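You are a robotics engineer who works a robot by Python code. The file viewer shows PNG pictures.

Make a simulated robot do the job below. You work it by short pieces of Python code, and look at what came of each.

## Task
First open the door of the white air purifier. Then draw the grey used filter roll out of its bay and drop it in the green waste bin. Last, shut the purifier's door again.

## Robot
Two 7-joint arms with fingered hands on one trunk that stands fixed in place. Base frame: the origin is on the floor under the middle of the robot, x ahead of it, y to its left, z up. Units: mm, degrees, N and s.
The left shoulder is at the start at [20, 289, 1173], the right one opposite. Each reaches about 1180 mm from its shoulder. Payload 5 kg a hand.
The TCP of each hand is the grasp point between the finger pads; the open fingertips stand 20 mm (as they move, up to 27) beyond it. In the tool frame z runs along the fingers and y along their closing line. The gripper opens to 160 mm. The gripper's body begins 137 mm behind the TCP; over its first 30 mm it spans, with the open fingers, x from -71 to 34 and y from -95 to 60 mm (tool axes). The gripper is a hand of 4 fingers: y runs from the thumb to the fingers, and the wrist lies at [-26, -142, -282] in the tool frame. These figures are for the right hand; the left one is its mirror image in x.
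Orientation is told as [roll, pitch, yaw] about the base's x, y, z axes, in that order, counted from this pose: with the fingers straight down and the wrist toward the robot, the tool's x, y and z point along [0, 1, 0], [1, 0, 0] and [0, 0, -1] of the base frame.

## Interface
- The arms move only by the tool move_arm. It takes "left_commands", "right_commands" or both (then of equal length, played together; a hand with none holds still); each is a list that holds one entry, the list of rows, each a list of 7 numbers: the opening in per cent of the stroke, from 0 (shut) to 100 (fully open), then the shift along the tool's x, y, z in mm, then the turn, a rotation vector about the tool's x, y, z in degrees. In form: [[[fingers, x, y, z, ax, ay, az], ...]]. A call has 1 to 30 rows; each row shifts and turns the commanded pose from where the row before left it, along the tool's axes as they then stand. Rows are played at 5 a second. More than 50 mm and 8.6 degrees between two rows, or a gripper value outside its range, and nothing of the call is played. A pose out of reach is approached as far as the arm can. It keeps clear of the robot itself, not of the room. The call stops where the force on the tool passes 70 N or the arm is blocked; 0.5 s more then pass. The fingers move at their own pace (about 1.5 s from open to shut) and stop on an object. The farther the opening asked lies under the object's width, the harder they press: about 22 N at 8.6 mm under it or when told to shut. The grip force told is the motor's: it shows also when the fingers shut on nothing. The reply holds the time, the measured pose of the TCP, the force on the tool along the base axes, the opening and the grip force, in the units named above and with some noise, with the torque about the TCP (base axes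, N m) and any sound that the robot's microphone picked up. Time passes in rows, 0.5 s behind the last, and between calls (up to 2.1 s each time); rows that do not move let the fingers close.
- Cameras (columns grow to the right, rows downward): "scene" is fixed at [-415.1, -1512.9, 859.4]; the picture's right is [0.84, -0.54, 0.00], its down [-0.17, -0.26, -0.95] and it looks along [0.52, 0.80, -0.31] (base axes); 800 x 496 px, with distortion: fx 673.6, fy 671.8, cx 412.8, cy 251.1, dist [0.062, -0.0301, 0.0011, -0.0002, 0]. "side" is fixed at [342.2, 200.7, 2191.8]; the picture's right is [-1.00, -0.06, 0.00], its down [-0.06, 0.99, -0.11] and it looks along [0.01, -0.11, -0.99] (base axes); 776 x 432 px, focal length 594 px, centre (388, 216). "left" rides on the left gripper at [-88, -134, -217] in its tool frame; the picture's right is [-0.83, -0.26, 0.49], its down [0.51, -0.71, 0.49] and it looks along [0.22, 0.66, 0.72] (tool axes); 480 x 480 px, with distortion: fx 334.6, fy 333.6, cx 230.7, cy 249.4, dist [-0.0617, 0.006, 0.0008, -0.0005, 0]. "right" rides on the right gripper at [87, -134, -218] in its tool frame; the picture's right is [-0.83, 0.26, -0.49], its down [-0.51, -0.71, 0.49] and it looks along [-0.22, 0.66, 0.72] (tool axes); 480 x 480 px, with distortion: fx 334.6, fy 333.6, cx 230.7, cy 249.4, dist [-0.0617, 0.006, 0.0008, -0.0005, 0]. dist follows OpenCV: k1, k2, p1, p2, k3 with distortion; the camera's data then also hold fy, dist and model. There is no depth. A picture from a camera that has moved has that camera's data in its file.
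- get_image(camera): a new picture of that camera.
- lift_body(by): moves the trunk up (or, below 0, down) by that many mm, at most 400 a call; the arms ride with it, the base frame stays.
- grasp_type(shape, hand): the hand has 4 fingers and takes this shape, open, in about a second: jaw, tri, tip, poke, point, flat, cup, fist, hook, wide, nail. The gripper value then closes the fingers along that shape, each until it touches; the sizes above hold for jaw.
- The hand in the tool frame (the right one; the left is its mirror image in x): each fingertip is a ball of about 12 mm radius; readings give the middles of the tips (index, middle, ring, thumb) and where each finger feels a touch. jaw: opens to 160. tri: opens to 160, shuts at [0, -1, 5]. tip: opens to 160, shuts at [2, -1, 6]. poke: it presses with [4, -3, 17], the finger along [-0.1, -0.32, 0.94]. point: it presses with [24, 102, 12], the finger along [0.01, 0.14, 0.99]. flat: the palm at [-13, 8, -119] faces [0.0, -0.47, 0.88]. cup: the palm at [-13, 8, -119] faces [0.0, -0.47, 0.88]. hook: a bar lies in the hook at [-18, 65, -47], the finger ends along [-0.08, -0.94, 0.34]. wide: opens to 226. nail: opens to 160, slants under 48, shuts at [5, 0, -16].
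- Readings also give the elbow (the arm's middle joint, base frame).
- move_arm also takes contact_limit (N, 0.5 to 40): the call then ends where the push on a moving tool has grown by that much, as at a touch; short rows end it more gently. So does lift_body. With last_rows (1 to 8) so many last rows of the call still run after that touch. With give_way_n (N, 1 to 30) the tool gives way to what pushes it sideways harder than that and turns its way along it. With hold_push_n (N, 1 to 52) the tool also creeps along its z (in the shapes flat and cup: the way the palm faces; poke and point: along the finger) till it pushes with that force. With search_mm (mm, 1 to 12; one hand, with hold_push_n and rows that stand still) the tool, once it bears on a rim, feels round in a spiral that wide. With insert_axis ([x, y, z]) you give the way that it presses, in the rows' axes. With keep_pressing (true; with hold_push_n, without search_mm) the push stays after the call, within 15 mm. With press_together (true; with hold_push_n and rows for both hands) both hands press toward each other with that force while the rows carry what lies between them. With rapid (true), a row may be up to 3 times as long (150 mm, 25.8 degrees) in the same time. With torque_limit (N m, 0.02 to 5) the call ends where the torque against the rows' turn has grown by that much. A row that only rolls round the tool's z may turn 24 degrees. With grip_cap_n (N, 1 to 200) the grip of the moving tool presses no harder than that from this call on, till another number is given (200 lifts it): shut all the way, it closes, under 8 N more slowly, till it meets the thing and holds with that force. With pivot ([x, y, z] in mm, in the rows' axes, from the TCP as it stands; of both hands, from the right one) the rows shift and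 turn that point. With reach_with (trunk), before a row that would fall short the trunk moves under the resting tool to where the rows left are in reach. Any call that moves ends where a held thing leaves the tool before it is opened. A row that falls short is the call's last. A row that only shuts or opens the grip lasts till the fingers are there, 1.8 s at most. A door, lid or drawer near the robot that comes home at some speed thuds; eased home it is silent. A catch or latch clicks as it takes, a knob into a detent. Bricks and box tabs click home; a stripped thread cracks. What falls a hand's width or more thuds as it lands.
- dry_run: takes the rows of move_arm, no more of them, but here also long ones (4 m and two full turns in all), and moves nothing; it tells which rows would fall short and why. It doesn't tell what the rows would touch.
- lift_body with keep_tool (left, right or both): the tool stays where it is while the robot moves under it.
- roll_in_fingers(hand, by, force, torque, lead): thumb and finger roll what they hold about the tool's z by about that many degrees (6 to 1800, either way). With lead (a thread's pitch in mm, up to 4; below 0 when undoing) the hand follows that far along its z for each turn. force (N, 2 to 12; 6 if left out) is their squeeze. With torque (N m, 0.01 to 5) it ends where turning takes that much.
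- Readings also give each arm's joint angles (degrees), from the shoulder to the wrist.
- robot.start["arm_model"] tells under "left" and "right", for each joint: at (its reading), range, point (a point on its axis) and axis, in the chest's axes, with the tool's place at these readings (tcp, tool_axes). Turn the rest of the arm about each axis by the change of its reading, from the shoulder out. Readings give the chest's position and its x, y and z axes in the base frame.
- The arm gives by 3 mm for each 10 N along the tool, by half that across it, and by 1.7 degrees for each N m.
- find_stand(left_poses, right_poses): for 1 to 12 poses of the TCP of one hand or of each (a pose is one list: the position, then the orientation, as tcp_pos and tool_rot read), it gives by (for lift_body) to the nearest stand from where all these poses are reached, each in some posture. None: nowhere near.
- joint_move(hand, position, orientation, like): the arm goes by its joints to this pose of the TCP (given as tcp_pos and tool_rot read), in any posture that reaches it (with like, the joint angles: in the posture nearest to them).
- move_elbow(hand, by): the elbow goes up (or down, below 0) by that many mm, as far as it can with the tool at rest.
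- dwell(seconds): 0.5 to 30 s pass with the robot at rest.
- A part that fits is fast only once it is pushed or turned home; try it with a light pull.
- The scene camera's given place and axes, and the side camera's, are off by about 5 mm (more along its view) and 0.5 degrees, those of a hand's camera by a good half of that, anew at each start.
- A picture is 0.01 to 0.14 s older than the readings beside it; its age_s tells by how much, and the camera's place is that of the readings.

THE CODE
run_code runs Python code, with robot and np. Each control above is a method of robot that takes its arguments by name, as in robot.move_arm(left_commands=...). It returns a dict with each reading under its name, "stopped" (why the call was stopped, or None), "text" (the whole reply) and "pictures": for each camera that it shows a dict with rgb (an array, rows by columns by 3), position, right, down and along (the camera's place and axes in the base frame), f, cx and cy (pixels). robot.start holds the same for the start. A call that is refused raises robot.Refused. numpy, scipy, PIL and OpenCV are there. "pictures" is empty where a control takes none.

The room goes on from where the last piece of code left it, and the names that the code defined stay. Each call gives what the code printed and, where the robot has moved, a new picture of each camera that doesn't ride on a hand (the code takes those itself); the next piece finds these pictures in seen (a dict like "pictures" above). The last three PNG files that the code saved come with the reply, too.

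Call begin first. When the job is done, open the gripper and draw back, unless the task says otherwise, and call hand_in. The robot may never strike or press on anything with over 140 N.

Request:
begin()

```text
The code runs in /workdir/runs/start0.
time_s: 0.0
left_tcp_pos: [705.5, 452.7, 520.7]
left_tool_rot: [0.0, 0.1, -1.0]
left_wrist_force: [0.1, 0.4, -1.0]
left_moment: [0.01, 0.02, -0.02]
left_gripper_width: 159.7
left_finger_force: 0.1
left_shape: jaw
left_fingertips: [[-11.0, 91.0, 5.2], [19.3, 91.9, 6.4], [47.3, 93.0, 0.1], [-0.4, -92.8, 3.1]]
left_joint angles: [98.7, 26.8, 5.6, 86.0, -21.1, 22.6, -7.6]
left_elbow: [420.1, 487.0, 1197.7]
right_tcp_pos: [365.6, -289.8, 517.9]
right_tool_rot: [-0.1, 0.2, 0.0]
right_wrist_force: [-0.8, 0.0, -0.2]
right_moment: [-0.01, 0.0, -0.02]
right_gripper_width: 159.9
right_finger_force: 0.0
right_shape: jaw
right_fingertips: [[11.2, 90.7, 4.8], [-18.6, 91.9, 5.8], [-48.1, 93.0, 0.5], [0.2, -93.7, 3.2]]
right_joint angles: [89.6, 2.1, -3.0, 131.1, -3.7, 79.0, 0.9]
right_elbow: [468.2, -305.9, 1137.3]
trunk travel left (down, up): [-175.0, 515.0]
chest position: [8.8, 1.5, 1173.1]
chest axes: [[1.0, 0.0, -0.0072], [0.0, 1.0, -0.0013], [0.0072, 0.0013, 1.0]]
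at 0 s; pictures: scene, side
```

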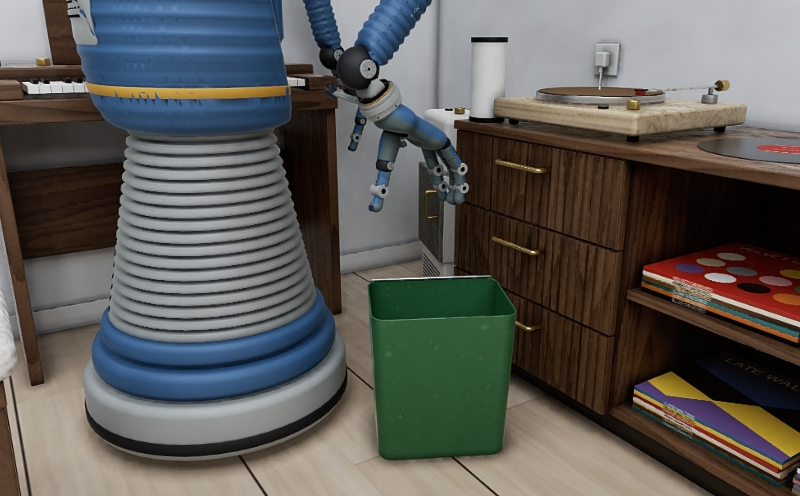

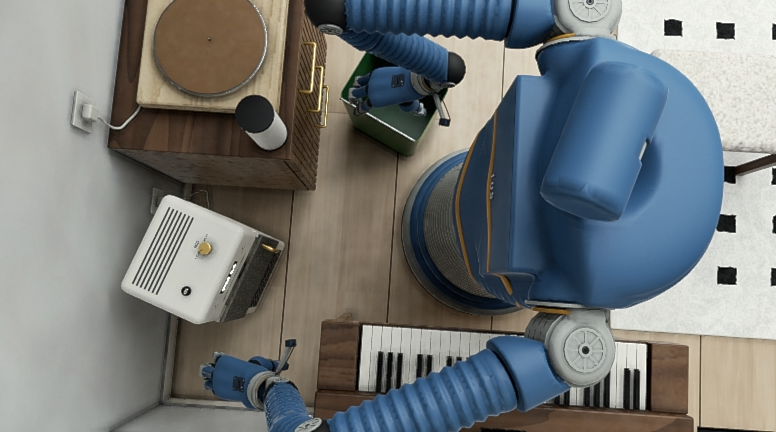

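```python
import numpy as np, cv2, json
from PIL import Image
print(robot.start.keys())
print(json.dumps(robot.start["arm_model"], default=str)[:3000])
for k,v in robot.start["pictures"].items():
    print(k,{a:(b if a!='rgb' else b.shape) for a,b in v.items()})
def save(p,name,s=2,crop=None):
    im=p['rgb'] if isinstance(p,dict) else p
    if crop: im=im[crop[1]:crop[3],crop[0]:crop[2]]
    Image.fromarray(im).resize((int(im.shape[1]*s),int(im.shape[0]*s)),Image.LANCZOS).save(name)
r=robot.get_image(camera='left'); print(r.keys()); L0=r['pictures']['left']; print({a:(b if a!='rgb' else b.shape) for a,b in L0.items()})
r=robot.get_image(camera='right'); R0=r['pictures']['right']
save(L0,'l.png');save(R0,'r.png')
save(robot.start['pictures']['side'],'s.png',4,(100,140,360,400))
```

```text
dict_keys(['stopped', 'text', 'time_s', 'left_tcp_pos', 'left_tool_rot', 'left_wrist_force', 'left_moment', 'left_gripper_width', 'left_finger_force', 'left_shape', 'left_fingertips', 'left_joint angles', 'left_elbow', 'right_tcp_pos', 'right_tool_rot', 'right_wrist_force', 'right_moment', 'right_gripper_width', 'right_finger_force', 'right_shape', 'right_fingertips', 'right_joint angles', 'right_elbow', 'trunk travel left (down, up)', 'chest position', 'chest axes', 'pictures', 'arm_model'])
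{"left": {"at": [98.7, 26.77, 5.6, 85.97, -21.12, 22.64, -7.61], "range": [[-66.0, 170.0], [-23.0, 147.0], [-147.0, 147.0], [2.0, 144.0], [-164.0, 164.0], [-115.0, 115.0], [-172.0, 172.0]], "point": [[11.5, 206.7, 1.3], [11.5, 287.5, 1.4], [129.8, 347.9, 20.5], [412.7, 485.9, 31.1], [477.3, 494.5, -88.9], [551.1, 479.4, -359.3], [584.7, 478.8, -402.8]], "axis": [[0.0, -1.0, -0.0013], [-0.1584, -0.0013, 0.9874], [-0.8815, -0.4502, -0.1421], [-0.4271, 0.8888, -0.1662], [-0.2626, 0.0539, 0.9634], [0.0867, -0.9931, 0.0792], [-0.6123, 0.0096, 0.7906]], "slides": [false, false, false, false, false, false, false], "tcp": [696.7, 450.9, -639.4], "tool_axes": [[0.0181, 0.9998, 0.0019], [0.9997, -0.0181, 0.0133], [0.0133, 0.0016, -0.9999]]}, "right": {"at": [89.62, 2.13, -2.98, 131.13, -3.74, 78.95, 0.87], "range": [[-66.0, 170.0], [-23.0, 147.0], [-147.0, 147.0], [2.0, 144.0], [-164.0, 164.0], [-115.0, 115.0], [-172.0, 172.0]], "point": [[11.5, -209.8, 0.7], [11.5, -290.6, 0.6], [145.6, -295.6, 0.7], [458.3, -309.0, -33.7], [397.4, -312.9, -155.9], [212.6, -316.8, -367.1], [246.3, -316.7, -410.6]], "axis": [[0.0, -1.0, -0.0013], [0.0006, 0.0013, -1.0], [0.9993, -0.0371, 0.0005], [0.0371, 0.998, -0.0507], [-0.6584, -0.0137, -0.7526], [0.0121, -0.9999, 0.0077], [0.6125, 0.0013, -0.7905]], "slides": [false, false, false, false, false, false, false], "tcp": [358.8, -289.9, -647.1], "tool_axes": [[0.0, 1.0, 0.0017], [0.9999, 0.0, 0.0134], [0.0134, 0.0017, -0.9999]]}}
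scene {'position': array([ -415.1, -1512.9,   859.4]), 'right': array([ 0.84  , -0.5426,  0.    ]), 'down': array([-0.1658, -0.2567, -0.9522]), 'along': array([ 0.5166,  0.7998, -0.3055]), 'f': 673.6, 'cx': 412.8, 'cy': 251.1, 'fy': 671.8, 'dist': array([ 0.062 , -0.0301,  0.0011, -0.0002,  0.    ]), 'model': 'radial', 'age_s': 0.067, 'rgb': (496, 800, 3)}
right {'position': array([ 234.8, -202.6,  739.2]), 'right': array([ 0.2607, -0.8338,  0.4867]), 'down': array([-0.7096, -0.5074, -0.489 ]), 'along': array([ 0.6546, -0.2178, -0.7239]), 'f': 334.6, 'cx': 230.7, 'cy': 249.4, 'fy': 333.6, 'dist': array([-0.0617,  0.006 ,  0.0008, -0.0005,  0.    ]), 'model': 'radial', 'age_s': 0.052, 'rgb': (480, 480, 3)}
left {'position': array([569.8, 367.6, 739.1]), 'right': array([-0.2765, -0.8294, -0.4855]), 'down': array([-0.7011,  0.5196, -0.4883]), 'along': array([ 0.6573,  0.2054, -0.7251]), 'f': 334.6, 'cx': 230.7, 'cy': 249.4, 'fy': 333.6, 'dist': array([-0.0617,  0.006 ,  0.0008, -0.0005,  0.    ]), 'model': 'radial', 'age_s': 0.026, 'rgb': (480, 480, 3)}
side {'position': array([ 342.2,  200.7, 2191.8]), 'right': array([-0.9982, -0.0602,  0.    ]), 'down': array([-0.0599,  0.9924, -0.1078]), 'along': array([ 0.0065, -0.1076, -0.9942]), 'f': 593.5, 'cx': 388.0, 'cy': 216.0, 'age_s': 0.068, 'rgb': (432, 776, 3)}
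dict_keys(['stopped', 'text', 'taken', 'pictures'])
{'position': array([569.8, 367.6, 739.1]), 'right': array([-0.2765, -0.8294, -0.4855]), 'down': array([-0.7011,  0.5196, -0.4883]), 'along': array([ 0.6573,  0.2054, -0.7251]), 'f': 334.6, 'cx': 230.7, 'cy': 249.4, 'fy': 333.6, 'dist': array([-0.0617,  0.006 ,  0.0008, -0.0005,  0.    ]), 'model': 'radial', 'age_s': 0.026, 'rgb': (480, 480, 3)}
at 0 s; pictures: l.png, r.png, s.png
```

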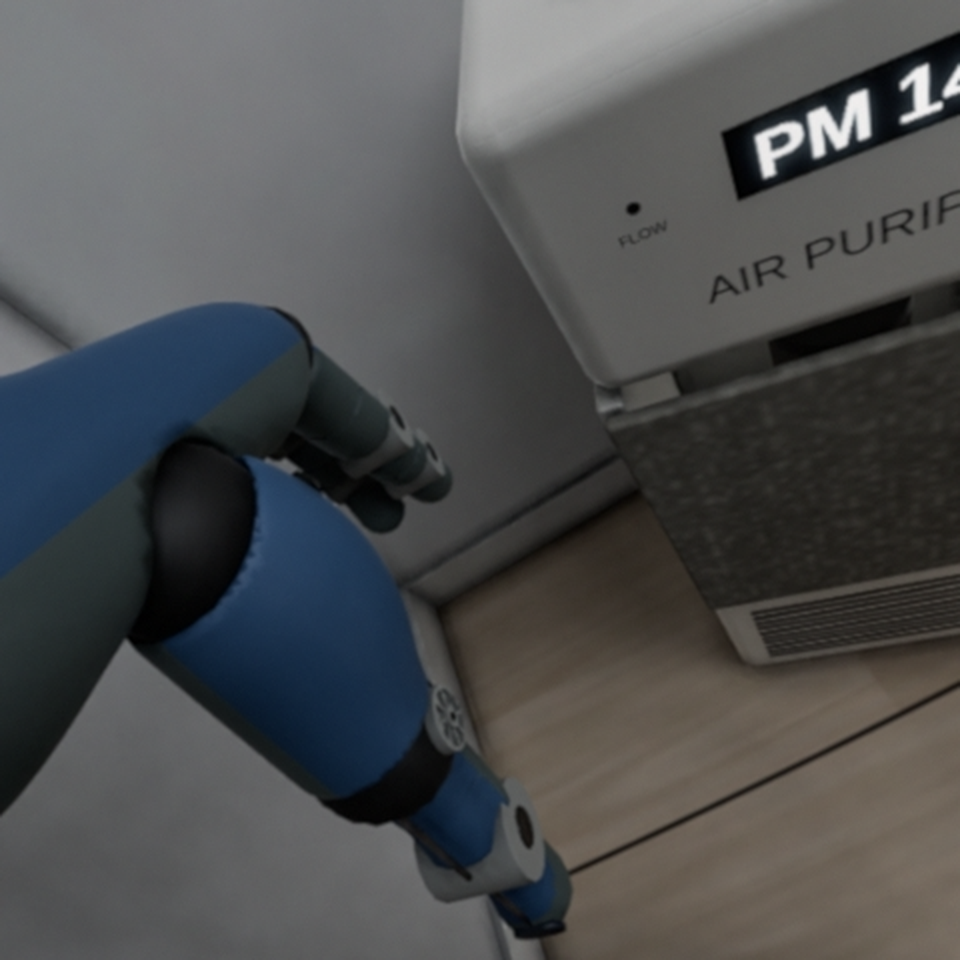

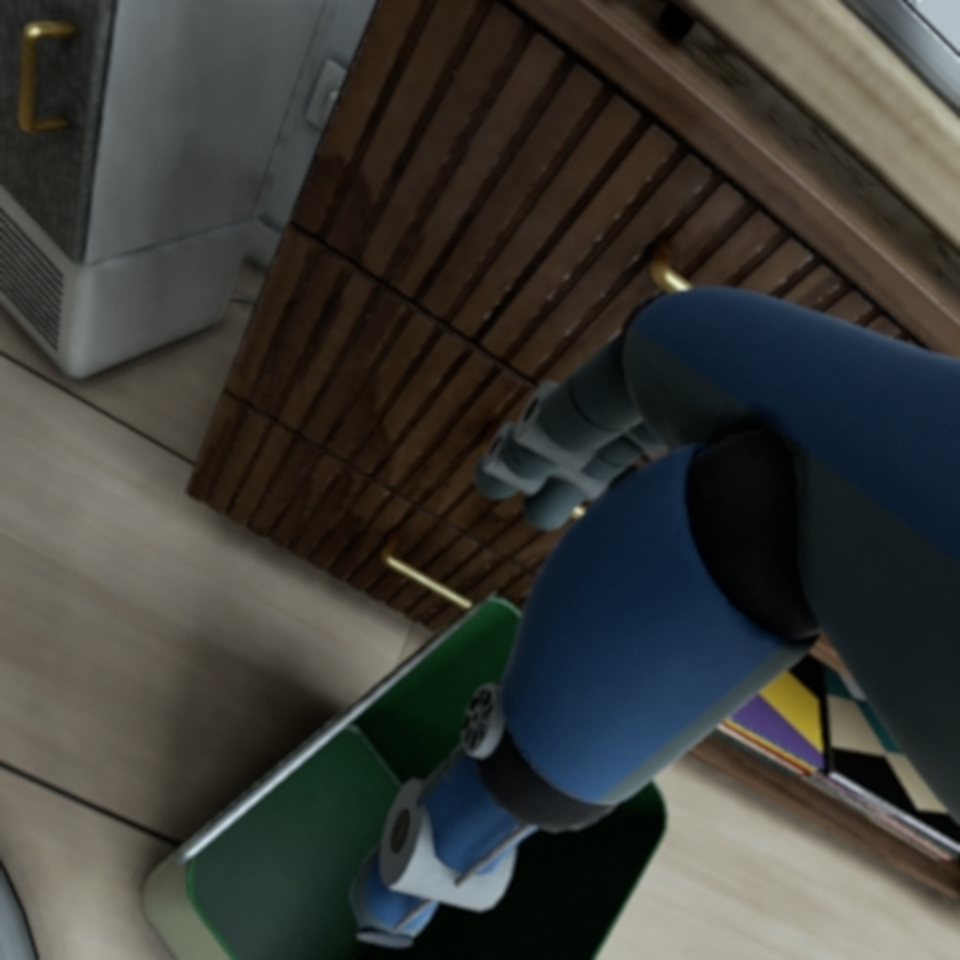

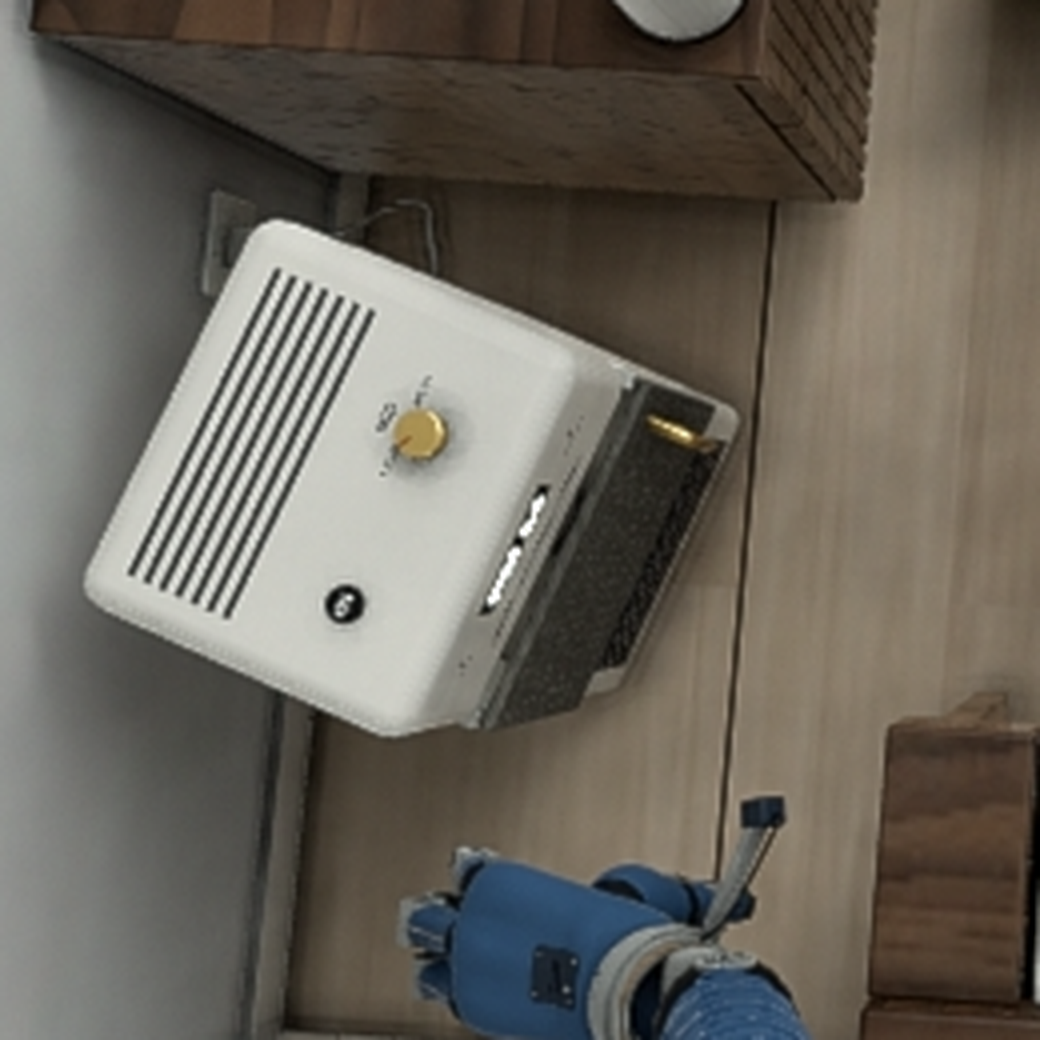

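```python
from scipy.spatial.transform import Rotation as Rot
np.set_printoptions(precision=1,suppress=True)
def Kd(p):
    K=np.array([[p['f'],0,p['cx']],[0,p.get('fy',p['f']),p['cy']],[0,0,1.]])
    d=np.array(p.get('dist',np.zeros(5)),float)
    return K,d
def Rc(p): return np.array([p['right'],p['down'],p['along']],float)
def ray(p,u,v):
    K,d=Kd(p)
    x=cv2.undistortPoints(np.array([[[u,v]]],float),K,d)[0,0]
    r=Rc(p).T@np.array([x[0],x[1],1]); return np.array(p['position'],float),r/np.linalg.norm(r)
def proj(p,X):
    K,d=Kd(p); X=np.atleast_2d(np.array(X,float))
    Y=(X-p['position'])@Rc(p).T
    return cv2.projectPoints(Y,np.zeros(3),np.zeros(3),K,d)[0][:,0]
def tri(*obs):
    A=np.zeros((3,3));b=np.zeros(3);rs=[]
    for p,u,v in obs:
        o,r=ray(p,u,v);M=np.eye(3)-np.outer(r,r);A+=M;b+=M@o;rs.append((o,M))
    X=np.linalg.solve(A,b)
    return X,np.array([np.linalg.norm(M@(X-o)) for o,M in rs])
def onz(p,u,v,z):
    o,r=ray(p,u,v);return o+r*(z-o[2])/r[2]
def onplane(p,u,v,P,n):
    o,r=ray(p,u,v);return o+r*((np.array(P)-o)@n)/(r@n)
S0=robot.start['pictures']['side'];C0=robot.start['pictures']['scene']
save(C0,'c.png',6,(400,90,520,290))
save(R0,'r.png',5,(0,0,200,200))
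def sd(u,v): return (S0,100+u/4-.5,140+v/4-.5)
print('floor purifier corner',onz(R0,38,189,0),onz(*sd(738,412),0))
print('floor left corner',onz(L0,378,332,0),onz(*sd(610,690),0))
print('handle top',tri((R0,15,15),sd(655,422)))
print('handle bot',tri((R0,13,63),sd(700,445)))
print('door top left',tri((L0,305,212),sd(483,728)))
print('door bottom left',tri((L0,358,305),sd(580,705)))
print('door bottom right',tri((R0,40,131),sd(715,405)))
print('cabinet corner floor',onz(R0,95,247,0),onz(*sd(862,198),0), tri((R0,95,247),sd(862,198)))
```

```text
floor purifier corner [743.3  92.6   0. ] [734.4  85.    0. ]
floor left corner [817.8 343.2   0. ] [830.9 345.2   0. ]
handle top (array([711.6, 128. , 419.5]), array([13., 13.]))
handle bot (array([699.4, 132. , 340.8]), array([2.2, 2.2]))
door top left (array([821.2, 350.9, 448. ]), array([2.6, 2.6]))
door bottom left (array([820. , 350.5, 162.1]), array([2.2, 2.2]))
door bottom right (array([717.9,  89.7, 210.2]), array([2.3, 2.3]))
cabinet corner floor [ 679.4 -100.2    0. ] [ 634.7 -121.3    0. ] (array([ 624.1, -110.5,   89.2]), array([2.6, 2.6]))
at 0 s; pictures: c.png, r.png
```

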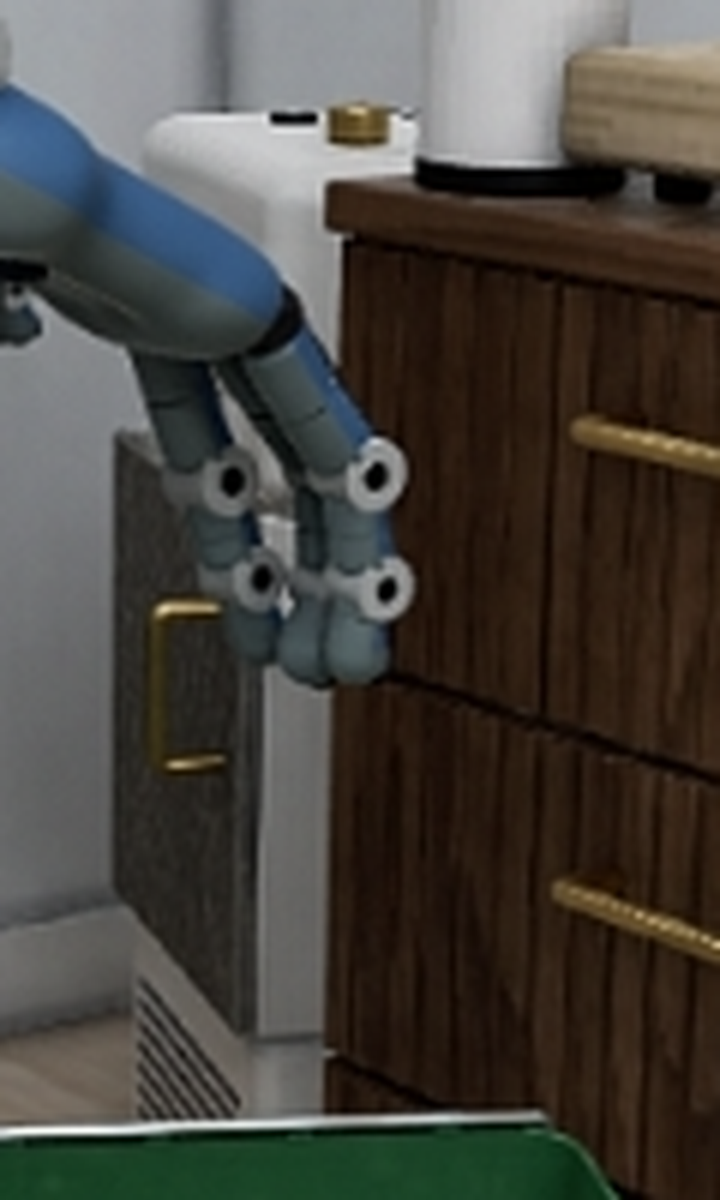

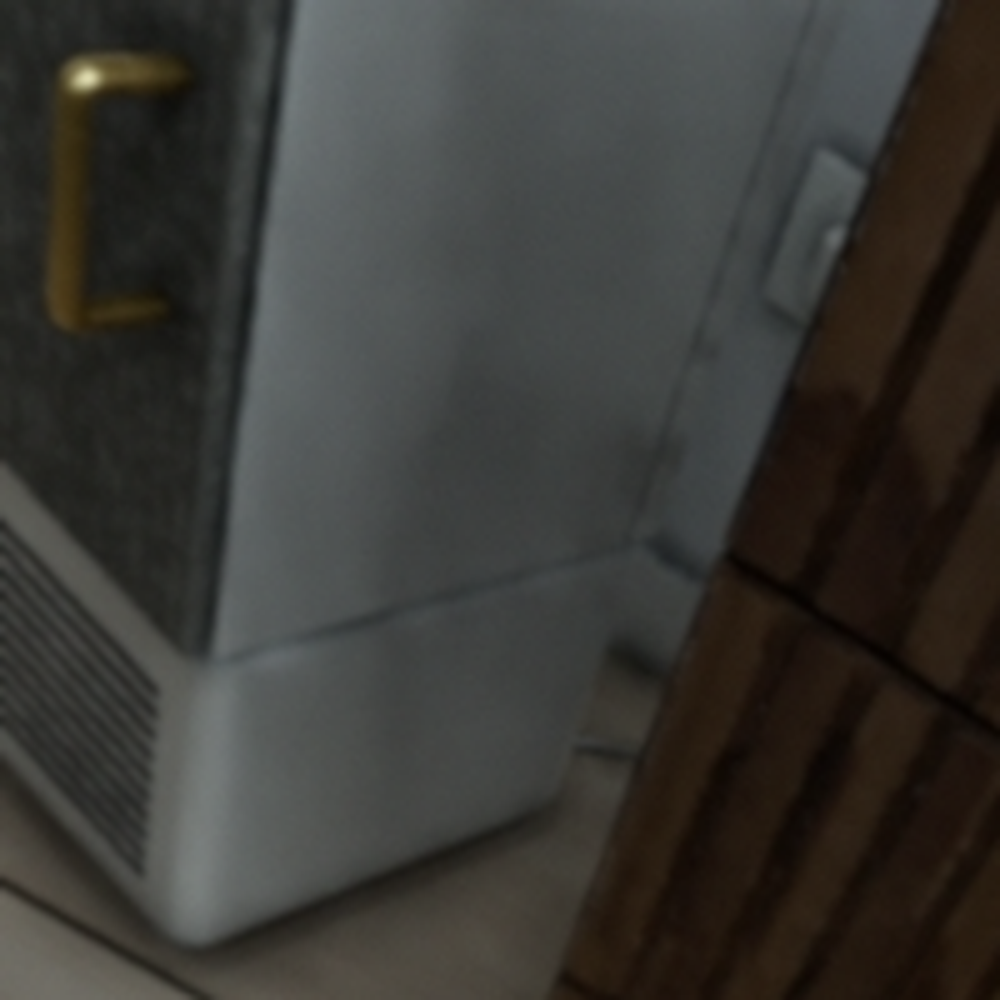

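```python
def sc(u,v): return (C0,400+u/6-.5,90+v/6-.5)
def rr(u,v): return (R0,u/5-.5,v/5-.5)
print('handle top',tri(rr(80,75),sc(160,608)))
print('handle bot',tri(rr(65,315),sc(160,765)))
print('post top root',tri(rr(185,75),sc(228,606)))
print('post bot root',tri(rr(165,308),sc(226,762)))
print('door br',tri(rr(195,655),sc(243,1035)))
print('door tl',tri((L0,305,212),sc(115,433)))
print('door bl',tri((L0,358,305),sc(113,885)))
print('knob',tri(sd(420,433),sc(359,108)))
print('cab top corner',tri(sd(762,78),sc(328,183)))
save(C0,'c.png',3,(330,230,600,480))
save(S0,'s.png',4,(280,10,500,200))
save(S0,'s2.png',3,(140,250,560,432))
```

```text
handle top (array([703.8, 140. , 413.7]), array([3.7, 3.7]))
handle bot (array([706.1, 143. , 330. ]), array([3., 3.]))
post top root (array([736.7, 128.3, 412.7]), array([3.2, 3.2]))
post bot root (array([736.5, 127.9, 330.7]), array([3., 3.]))
door br (array([731.6, 101.4, 191.2]), array([3.6, 3.6]))
door tl (array([814.1, 353.8, 456.9]), array([0.2, 0.2]))
door bl (array([809.7, 352.2, 193.8]), array([2.4, 2.4]))
knob (array([822.6, 145.4, 651.5]), array([0.1, 0.1]))
cab top corner (array([ 620.5, -102.2,  651.8]), array([1.4, 1.4]))
at 0 s; pictures: c.png, s.png, s2.png
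```

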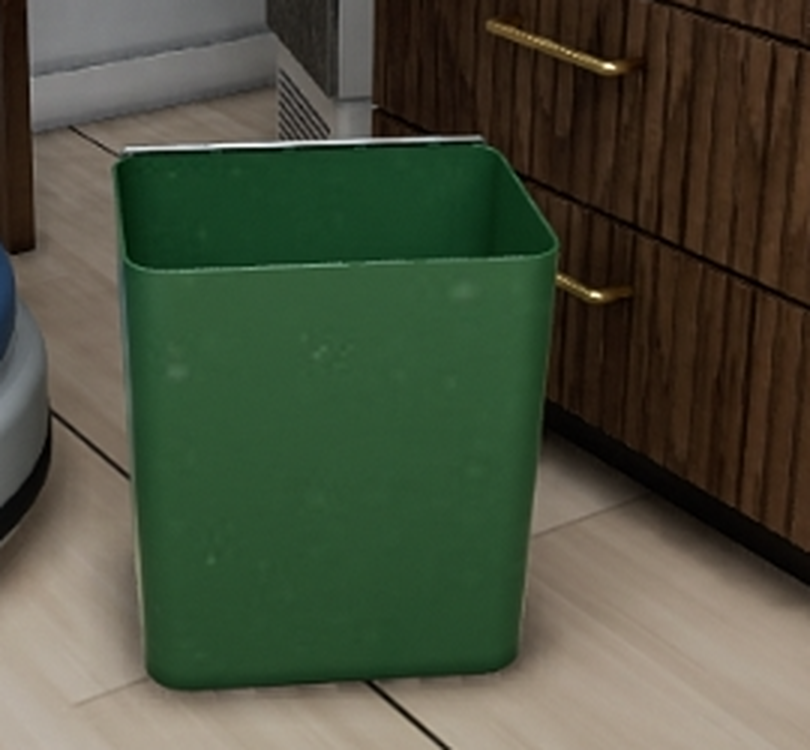

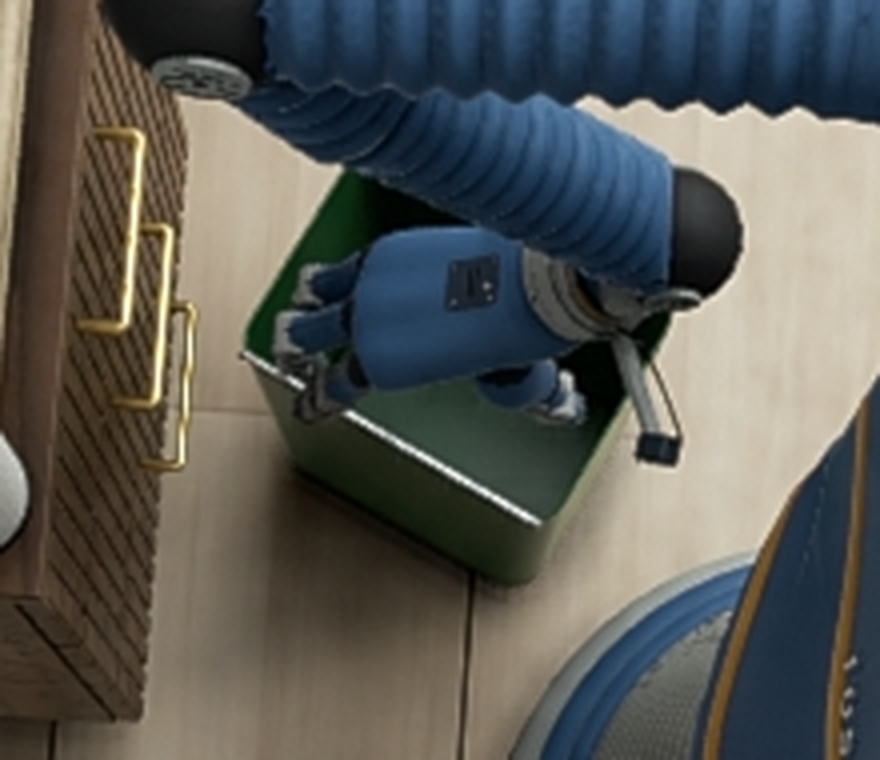

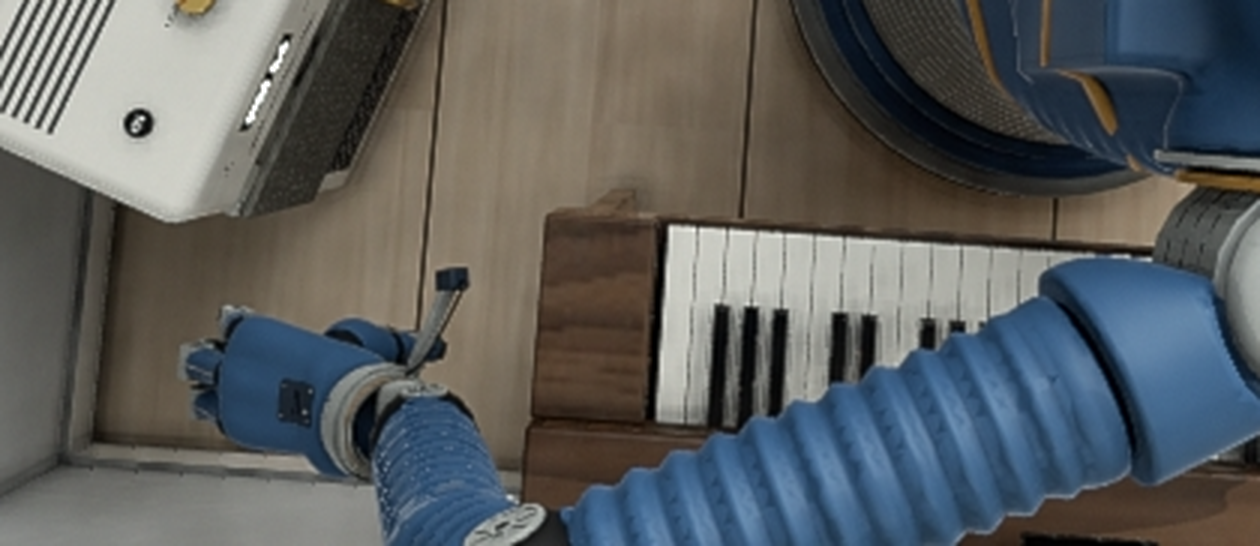

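```python
def sc2(u,v): return (C0,330+u/3-.5,230+v/3-.5)
def sd2(u,v): return (S0,280+u/4-.5,10+v/4-.5)
def sd3(u,v): return (S0,140+u/3-.5,250+v/3-.5)
print('bin hinge far',tri(sc2(483,140),sd2(240,355)))
print('bin hinge near',tri(sc2(125,151),sd2(540,523)))
for z in (320,):
  for uv in [(115,160),(130,268),(558,255),(500,148)]: print(onz(*sc2(*uv),z))
print('piano corner',tri((C0,337,98),sd3(547,212)))
print('piano leg',onz(C0,341,313,0),onz(*sd3(635,190),0))
print('wall', onz(*sd3(95,440),0),onz(*sd3(115,210),0),onz(*sd3(500,470),0))
print('base', onz(*sd3(790,0),100),onz(*sd3(1000,192),100))
print('top purifier',[onz(*sd(*uv),640) for uv in [(270,215),(80,595),(390,740),(580,350)]])
print('lamp',tri((C0,489,38),(S0,254,113)))
```

```text
bin hinge far (array([ 534.4, -374.2,  325.9]), array([0.5, 0.5]))
bin hinge near (array([ 285.7, -250.4,  328.1]), array([1.5, 1.5]))
[ 281.7 -244.8  320. ]
[ 189.8 -429.6  320. ]
[ 443.3 -566.8  320. ]
[ 545. -383.  320.]
piano corner (array([500.2, 310.8, 682.5]), array([2., 2.]))
piano leg [485.5 310.3   0. ] [469.3 326.5   0. ]
wall [1095.6  661.     0. ] [1098.5  388.5    0. ] [608.4 666.6   0. ]
base [296.6  89.7 100. ] [ 40.3 297.5 100. ]
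top purifier [array([938.6,   7.6, 640. ]), array([1036.7,  263. ,  640. ]), array([827.1, 343.3, 640. ]), array([726.6,  84.4, 640. ])]
lamp (array([ 675.3, -165.3,  851. ]), array([0.1, 0.1]))
at 0 s; pictures: none, as the robot has not moved
```

```python
from scipy.spatial.transform import Slerp
RZ0=np.array([[0,1,0],[1,0,0],[0,0,-1.]]).T
def rpy2R(a): return Rot.from_euler('xyz',a,degrees=True).as_matrix()@RZ0
def R2rpy(R): return Rot.from_matrix(R@RZ0.T).as_euler('xyz',degrees=True)
st=dict(robot.start)
def upd(r):
    for k,v in r.items():
        if k not in('pictures',): st[k]=v
    return r
def pose(h): return np.array(st[h+'_tcp_pos'],float),rpy2R(st[h+'_tool_rot'])
grip={'left':100,'right':100}
def mkrows(h,wps,g=None,mm=35,deg=6,start=None):
    p,R=start or pose(h); rows=[]
    g=grip[h] if g is None else g
    for q,Q in wps:
        q=np.array(q,float); Q=R if Q is None else Q
        rv=Rot.from_matrix(R.T@Q).as_rotvec(degrees=True)
        n=max(1,int(np.ceil(max(np.linalg.norm(q-p)/mm,np.linalg.norm(rv)/deg))))
        d=(q-p)/n; dR=Rot.from_rotvec(rv/n,degrees=True).as_matrix()
        for i in range(n):
            rows.append([float(g)]+[float(x) for x in R.T@d]+[float(x) for x in rv/n]); R=R@dR
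        p=q;R=Q
    return rows
def show(h,r=None):
    print(h,'t',st['time_s'],'p',st[h+'_tcp_pos'],'rot',st[h+'_tool_rot'],'F',st[h+'_wrist_force'],'M',st[h+'_moment'],'w',st[h+'_gripper_width'],'gf',st[h+'_finger_force'],'elb',st[h+'_elbow'],'q',st[h+'_joint angles'],'stop',st['stopped'])
    if r is not None:
        ex=[l for l in r['text'].split('\n') if not l.startswith(('left_','right_','time_s','chest','trunk')) or 'touch' in l]
        if ex: print('   ',ex)
def go(h,wps,g=None,mm=35,deg=6,quiet=False,**kw):
    if g is not None: grip[h]=g
    rows=mkrows(h,wps,g,mm,deg)
    for i in range(0,len(rows),30):
        r=upd(robot.move_arm(**{h+'_commands':[rows[i:i+30]]},**kw))
        if r['stopped']: break
    if not quiet or r['stopped']: show(h,r)
    return r
def dry(h,wps,mm=1000,deg=90):
    r=robot.dry_run(**{h+'_commands':[mkrows(h,wps,None,mm,deg)]}); print(r['text']); return r
def Rhand(h,head,down,roll=0):
    # index finger up, tool z along heading, tilted down; roll about tool z
    a=np.radians(head);b=np.radians(down)
    z=np.array([np.cos(a)*np.cos(b),np.sin(a)*np.cos(b),-np.sin(b)])
    y=np.array([-np.sin(a),np.cos(a),0])*(1 if h=='left' else -1)
    R=np.array([np.cross(y,z),y,z]).T
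    return R@Rot.from_euler('z',roll,degrees=True).as_matrix()
def wrist(h,p,R): return np.array(p)+R@np.array([26 if h=='left' else -26,-142,-282])
def cam(h):
    return robot.get_image(camera=h)['pictures'][h]
Hd=np.array([705,141,385.])
for dn in (20,35,50):
    R=Rhand('left',-20,dn)
    print(dn,R2rpy(R),wrist('left',Hd,R))
    print(robot.find_stand(left_poses=[list(Hd)+list(R2rpy(R))])['text'])
p,R=pose('left')
R1=Rhand('left',-20,45)
dry('left',[((670,450,720),R),((600,200,720),R),((600,180,560),R1),(Hd,R1)])
```

```text
20 [-70.   0.  70.] [399.1 101.2 457. ]
by: -100.0
35 [-55.   0.  70.] [425.3  91.7 525.5]
by: -100.0
50 [-40.   0.  70.] [467.4  76.4 584.3]
by: -100.0
every row is in reach
left fingertips at the last pose, as now bent (base frame): [[745.0, 222.0, 392.0], [726.0, 230.0, 370.0], [703.0, 239.0, 353.0], [673.0, 52.0, 385.0]]
at 0 s; pictures: scene, side
```

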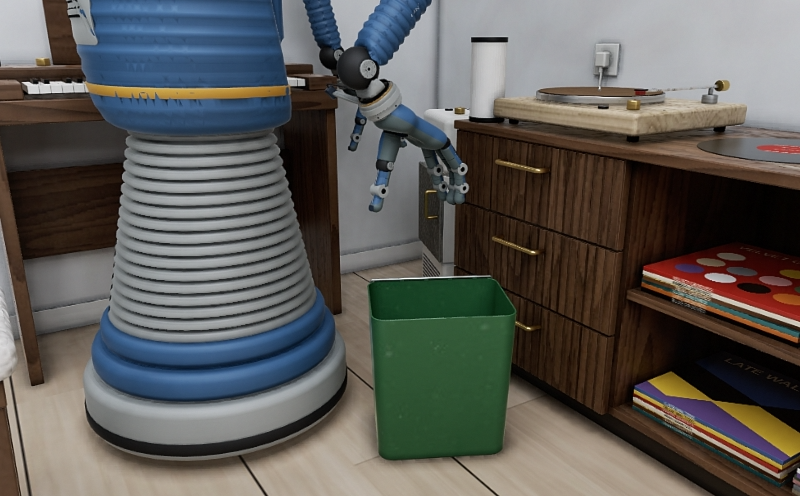

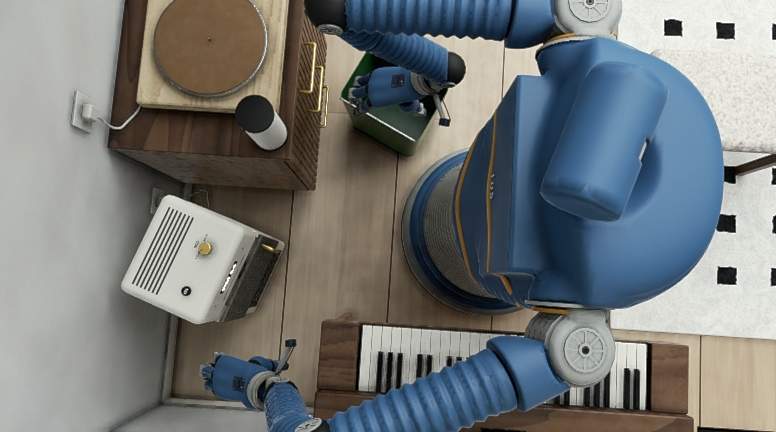

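```python
p,R=pose('left')
go('left',[((690,452,760),R)])
go('left',[((610,200,760),R)])
go('left',[((600,180,640),R1)])
L1=cam('left');save(L1,'l.png')
```

```text
left t 3.0 p [688.3, 450.4, 764.1] rot [0.0, 0.1, -1.0] F [0.3, 0.0, 0.1] M [0.01, -0.02, 0.02] w 159.7 gf 0.1 elb [343.4, 483.1, 1416.8] q [131.8, 25.1, -5.5, 107.3, -18.1, 13.5, -8.6] stop None
    ["left joints allow a turn about the tool's z of: [180.0, -60.0]"]
left t 5.9 p [607.7, 201.1, 759.4] rot [0.1, 0.1, -1.0] F [0.2, 0.7, 0.4] M [-0.03, 0.0, -0.02] w 159.7 gf 0.0 elb [371.5, 236.0, 1448.9] q [132.7, -6.4, 4.6, 124.8, 6.8, 29.6, 0.1] stop None
    ["left joints allow a turn about the tool's z of: [230.0, -30.0]"]
left t 9.3 p [602.2, 179.7, 639.4] rot [-45.2, -0.2, 70.0] F [-0.3, 0.1, -0.3] M [0.0, 0.0, 0.03] w 159.8 gf 0.1 elb [470.2, 288.6, 1177.3] q [94.7, 1.9, 25.2, 117.5, 35.4, 88.1, 48.8] stop None
    ["left joints allow a turn about the tool's z of: [270.0, -360.0]"]
at 9 s; pictures: scene, side, l.png
```

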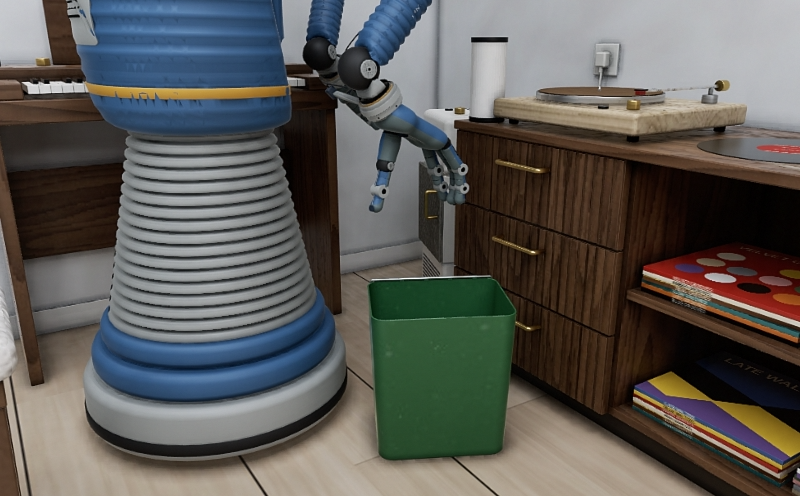

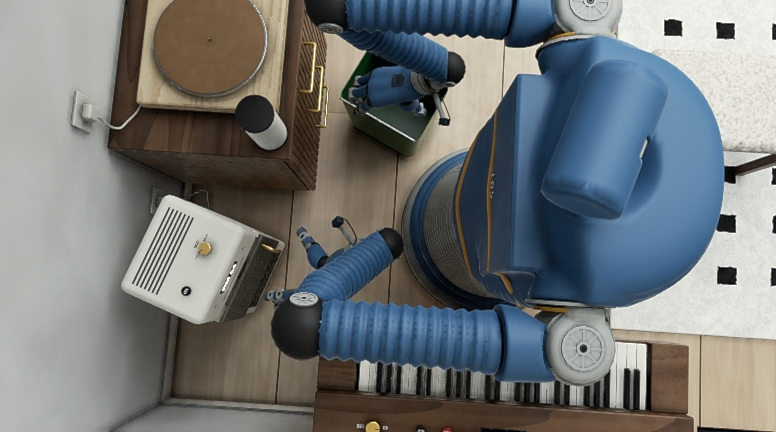

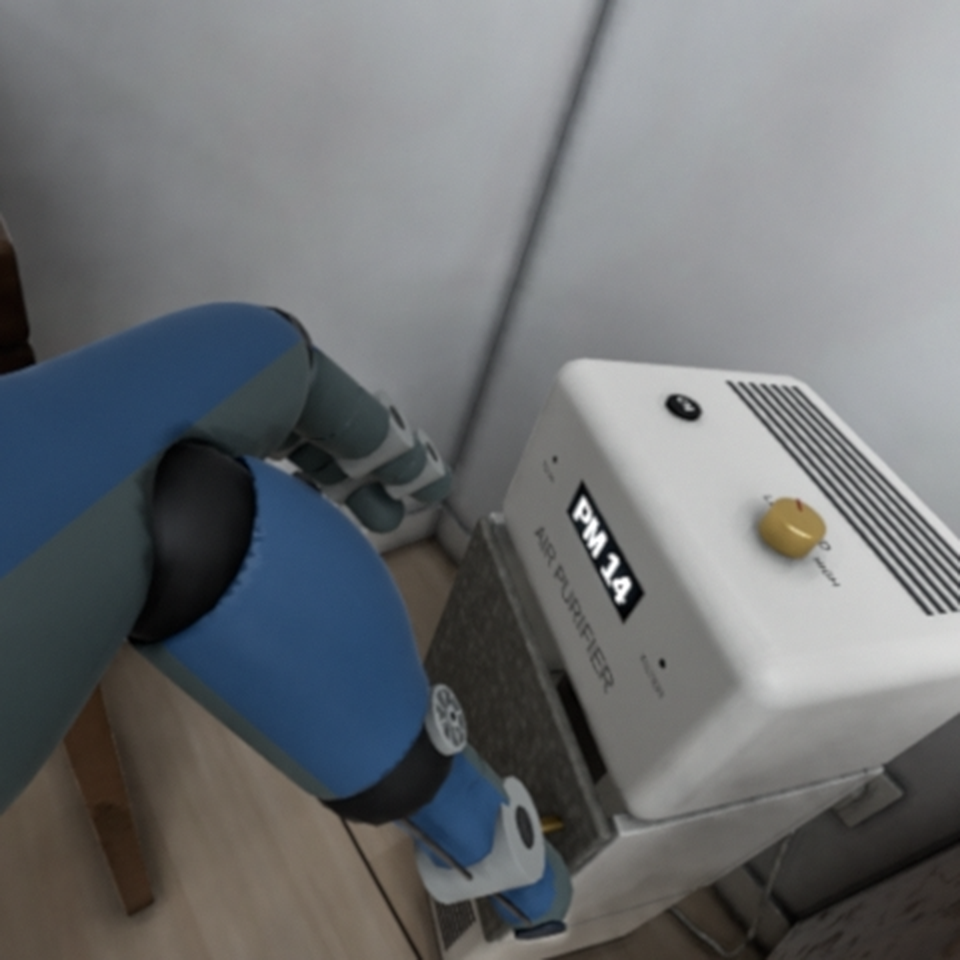

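```python
n=np.array([-0.94,0.34,0]);t=np.array([0.34,0.94,0]);Z=np.array([0,0,1.])
R1=Rhand('left',-20,35)
go('left',[(Hd+n*120+Z*40,R1)],g=60)
L2=cam('left');save(L2,'l.png')
R2=cam('right');save(R2,'r.png')
print(proj(L2,[[704,141,413],[706,141,330]])*2)
```

```text
left t 11.9 p [590.3, 181.4, 424.2] rot [-54.9, 0.2, 69.9] F [0.8, -0.3, -0.2] M [0.03, 0.03, -0.02] w 96.4 gf 0.1 elb [409.6, 258.0, 949.5] q [64.1, -2.4, 17.6, 83.5, 22.1, 87.6, 58.2] stop None
    ["left joints allow a turn about the tool's z of: [150.0, -360.0]"]
[[663.7 651.3]
 [580.1 731.2]]
at 12 s; pictures: scene, side, l.png, r.png
```

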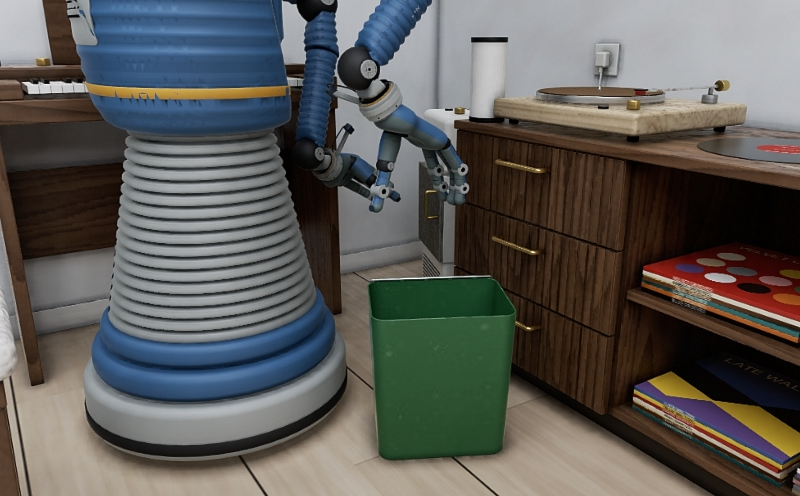

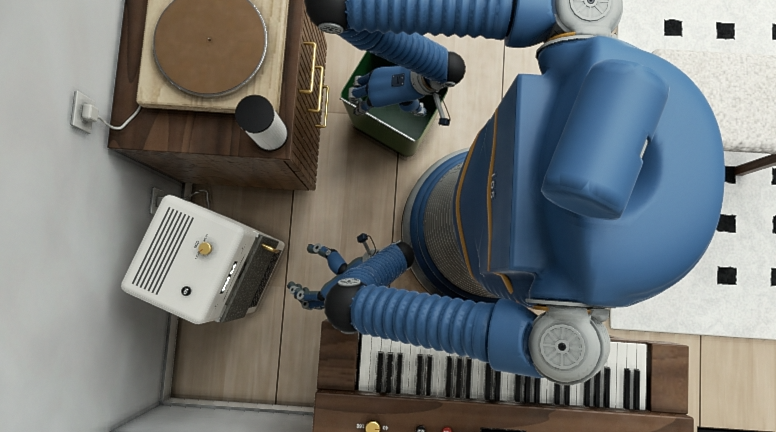

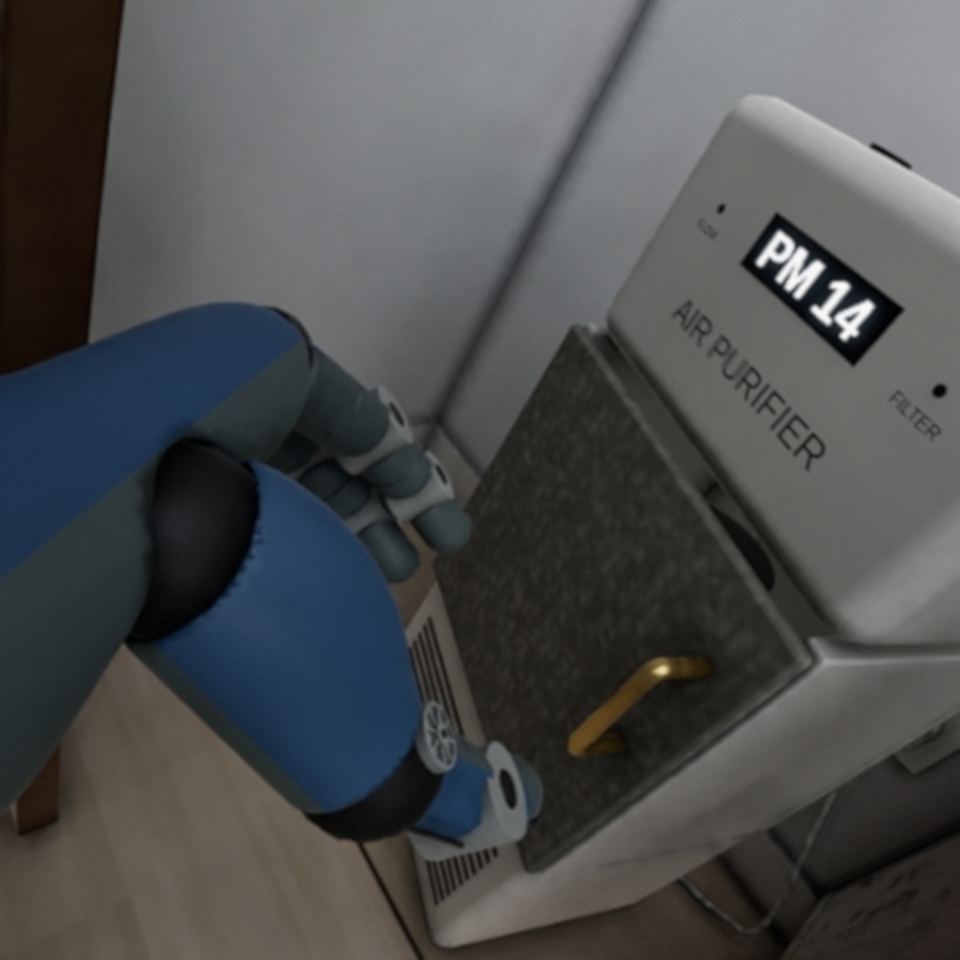

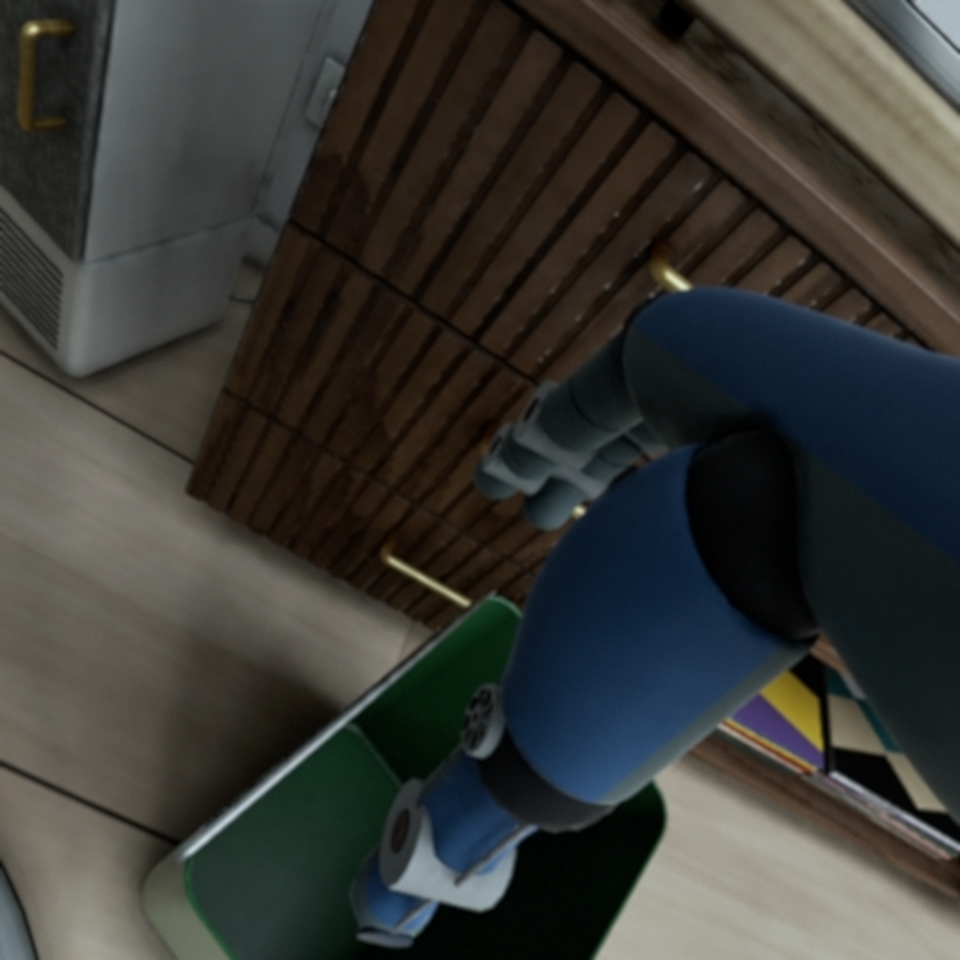

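```python
def h2(p,u,v): return (p,u/2-.25,v/2-.25)
print('handle top',tri(h2(L2,657,670),rr(80,75),sc(160,608)), tri(h2(L2,657,670),rr(80,75)))
print('handle bot',tri(h2(L2,577,747),rr(65,315),sc(160,765)), tri(h2(L2,577,747),rr(65,315)))
print('post root',tri(h2(L2,706,668),rr(185,75)))
print('door tl',tri(h2(L2,574,327),h2(L1,480,520),(L0,305,213)))
print('door tr',tri(h2(L2,805,660),h2(L1,603,840)))
print('door br',tri(h2(L2,528,868),rr(185,655)))
print('door bl',tri(h2(L2,434,565),(L0,358,305)))
print('disp tl',tri(h2(L2,777,213),h2(L1,583,481),h2(L0,722,132)))
print('disp bl',tri(h2(L2,741,262),h2(L1,568,514),h2(L0,738,200)))
print('disp tr',tri(h2(L2,904,310),h2(L1,644,594)))
print('disp br',tri(h2(L2,857,366),h2(L1,625,622)))
print('flow',tri(h2(L2,721,208),h2(L1,555,459),h2(L0,633,208)))
print('filter',tri(h2(L2,939,390),h2(L1,662,663)))
save(L2,'l.png',5,(260,140,460,340)); save(L0,'l0.png',5,(280,120,480,320))
```

```text
handle top (array([698.1, 135.8, 413.8]), array([5.4, 6.7, 1.3])) (array([695.4, 134.7, 416.6]), array([6., 6.]))
handle bot (array([698.7, 135.9, 333. ]), array([3.6, 5.6, 2.2])) (array([691.9, 133.1, 340.9]), array([4., 4.]))
post root (array([729.5, 124. , 414.5]), array([5.5, 5.5]))
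door tl (array([809.9, 354.5, 457. ]), array([0.5, 2.2, 2.4]))
door tr (array([710.7,  98.2, 463. ]), array([0.9, 0.9]))
door br (array([721.9,  99.7, 198.5]), array([3.8, 3.8]))
door bl (array([806.8, 352.7, 196.9]), array([1., 1.]))
disp tl (array([789.2, 268.9, 587.5]), array([0.3, 1.9, 2. ]))
disp bl (array([789. , 268.6, 557.5]), array([1.3, 2.8, 1.9]))
disp tr (array([753.2, 178.9, 587.8]), array([0.1, 0.1]))
disp br (array([755.3, 178.8, 558.7]), array([0.5, 0.5]))
flow (array([801.8, 304.8, 572.7]), array([0.4, 1.6, 1.8]))
filter (array([741.1, 144.4, 573.2]), array([0., 0.]))
at 12 s; pictures: l.png, l0.png
```

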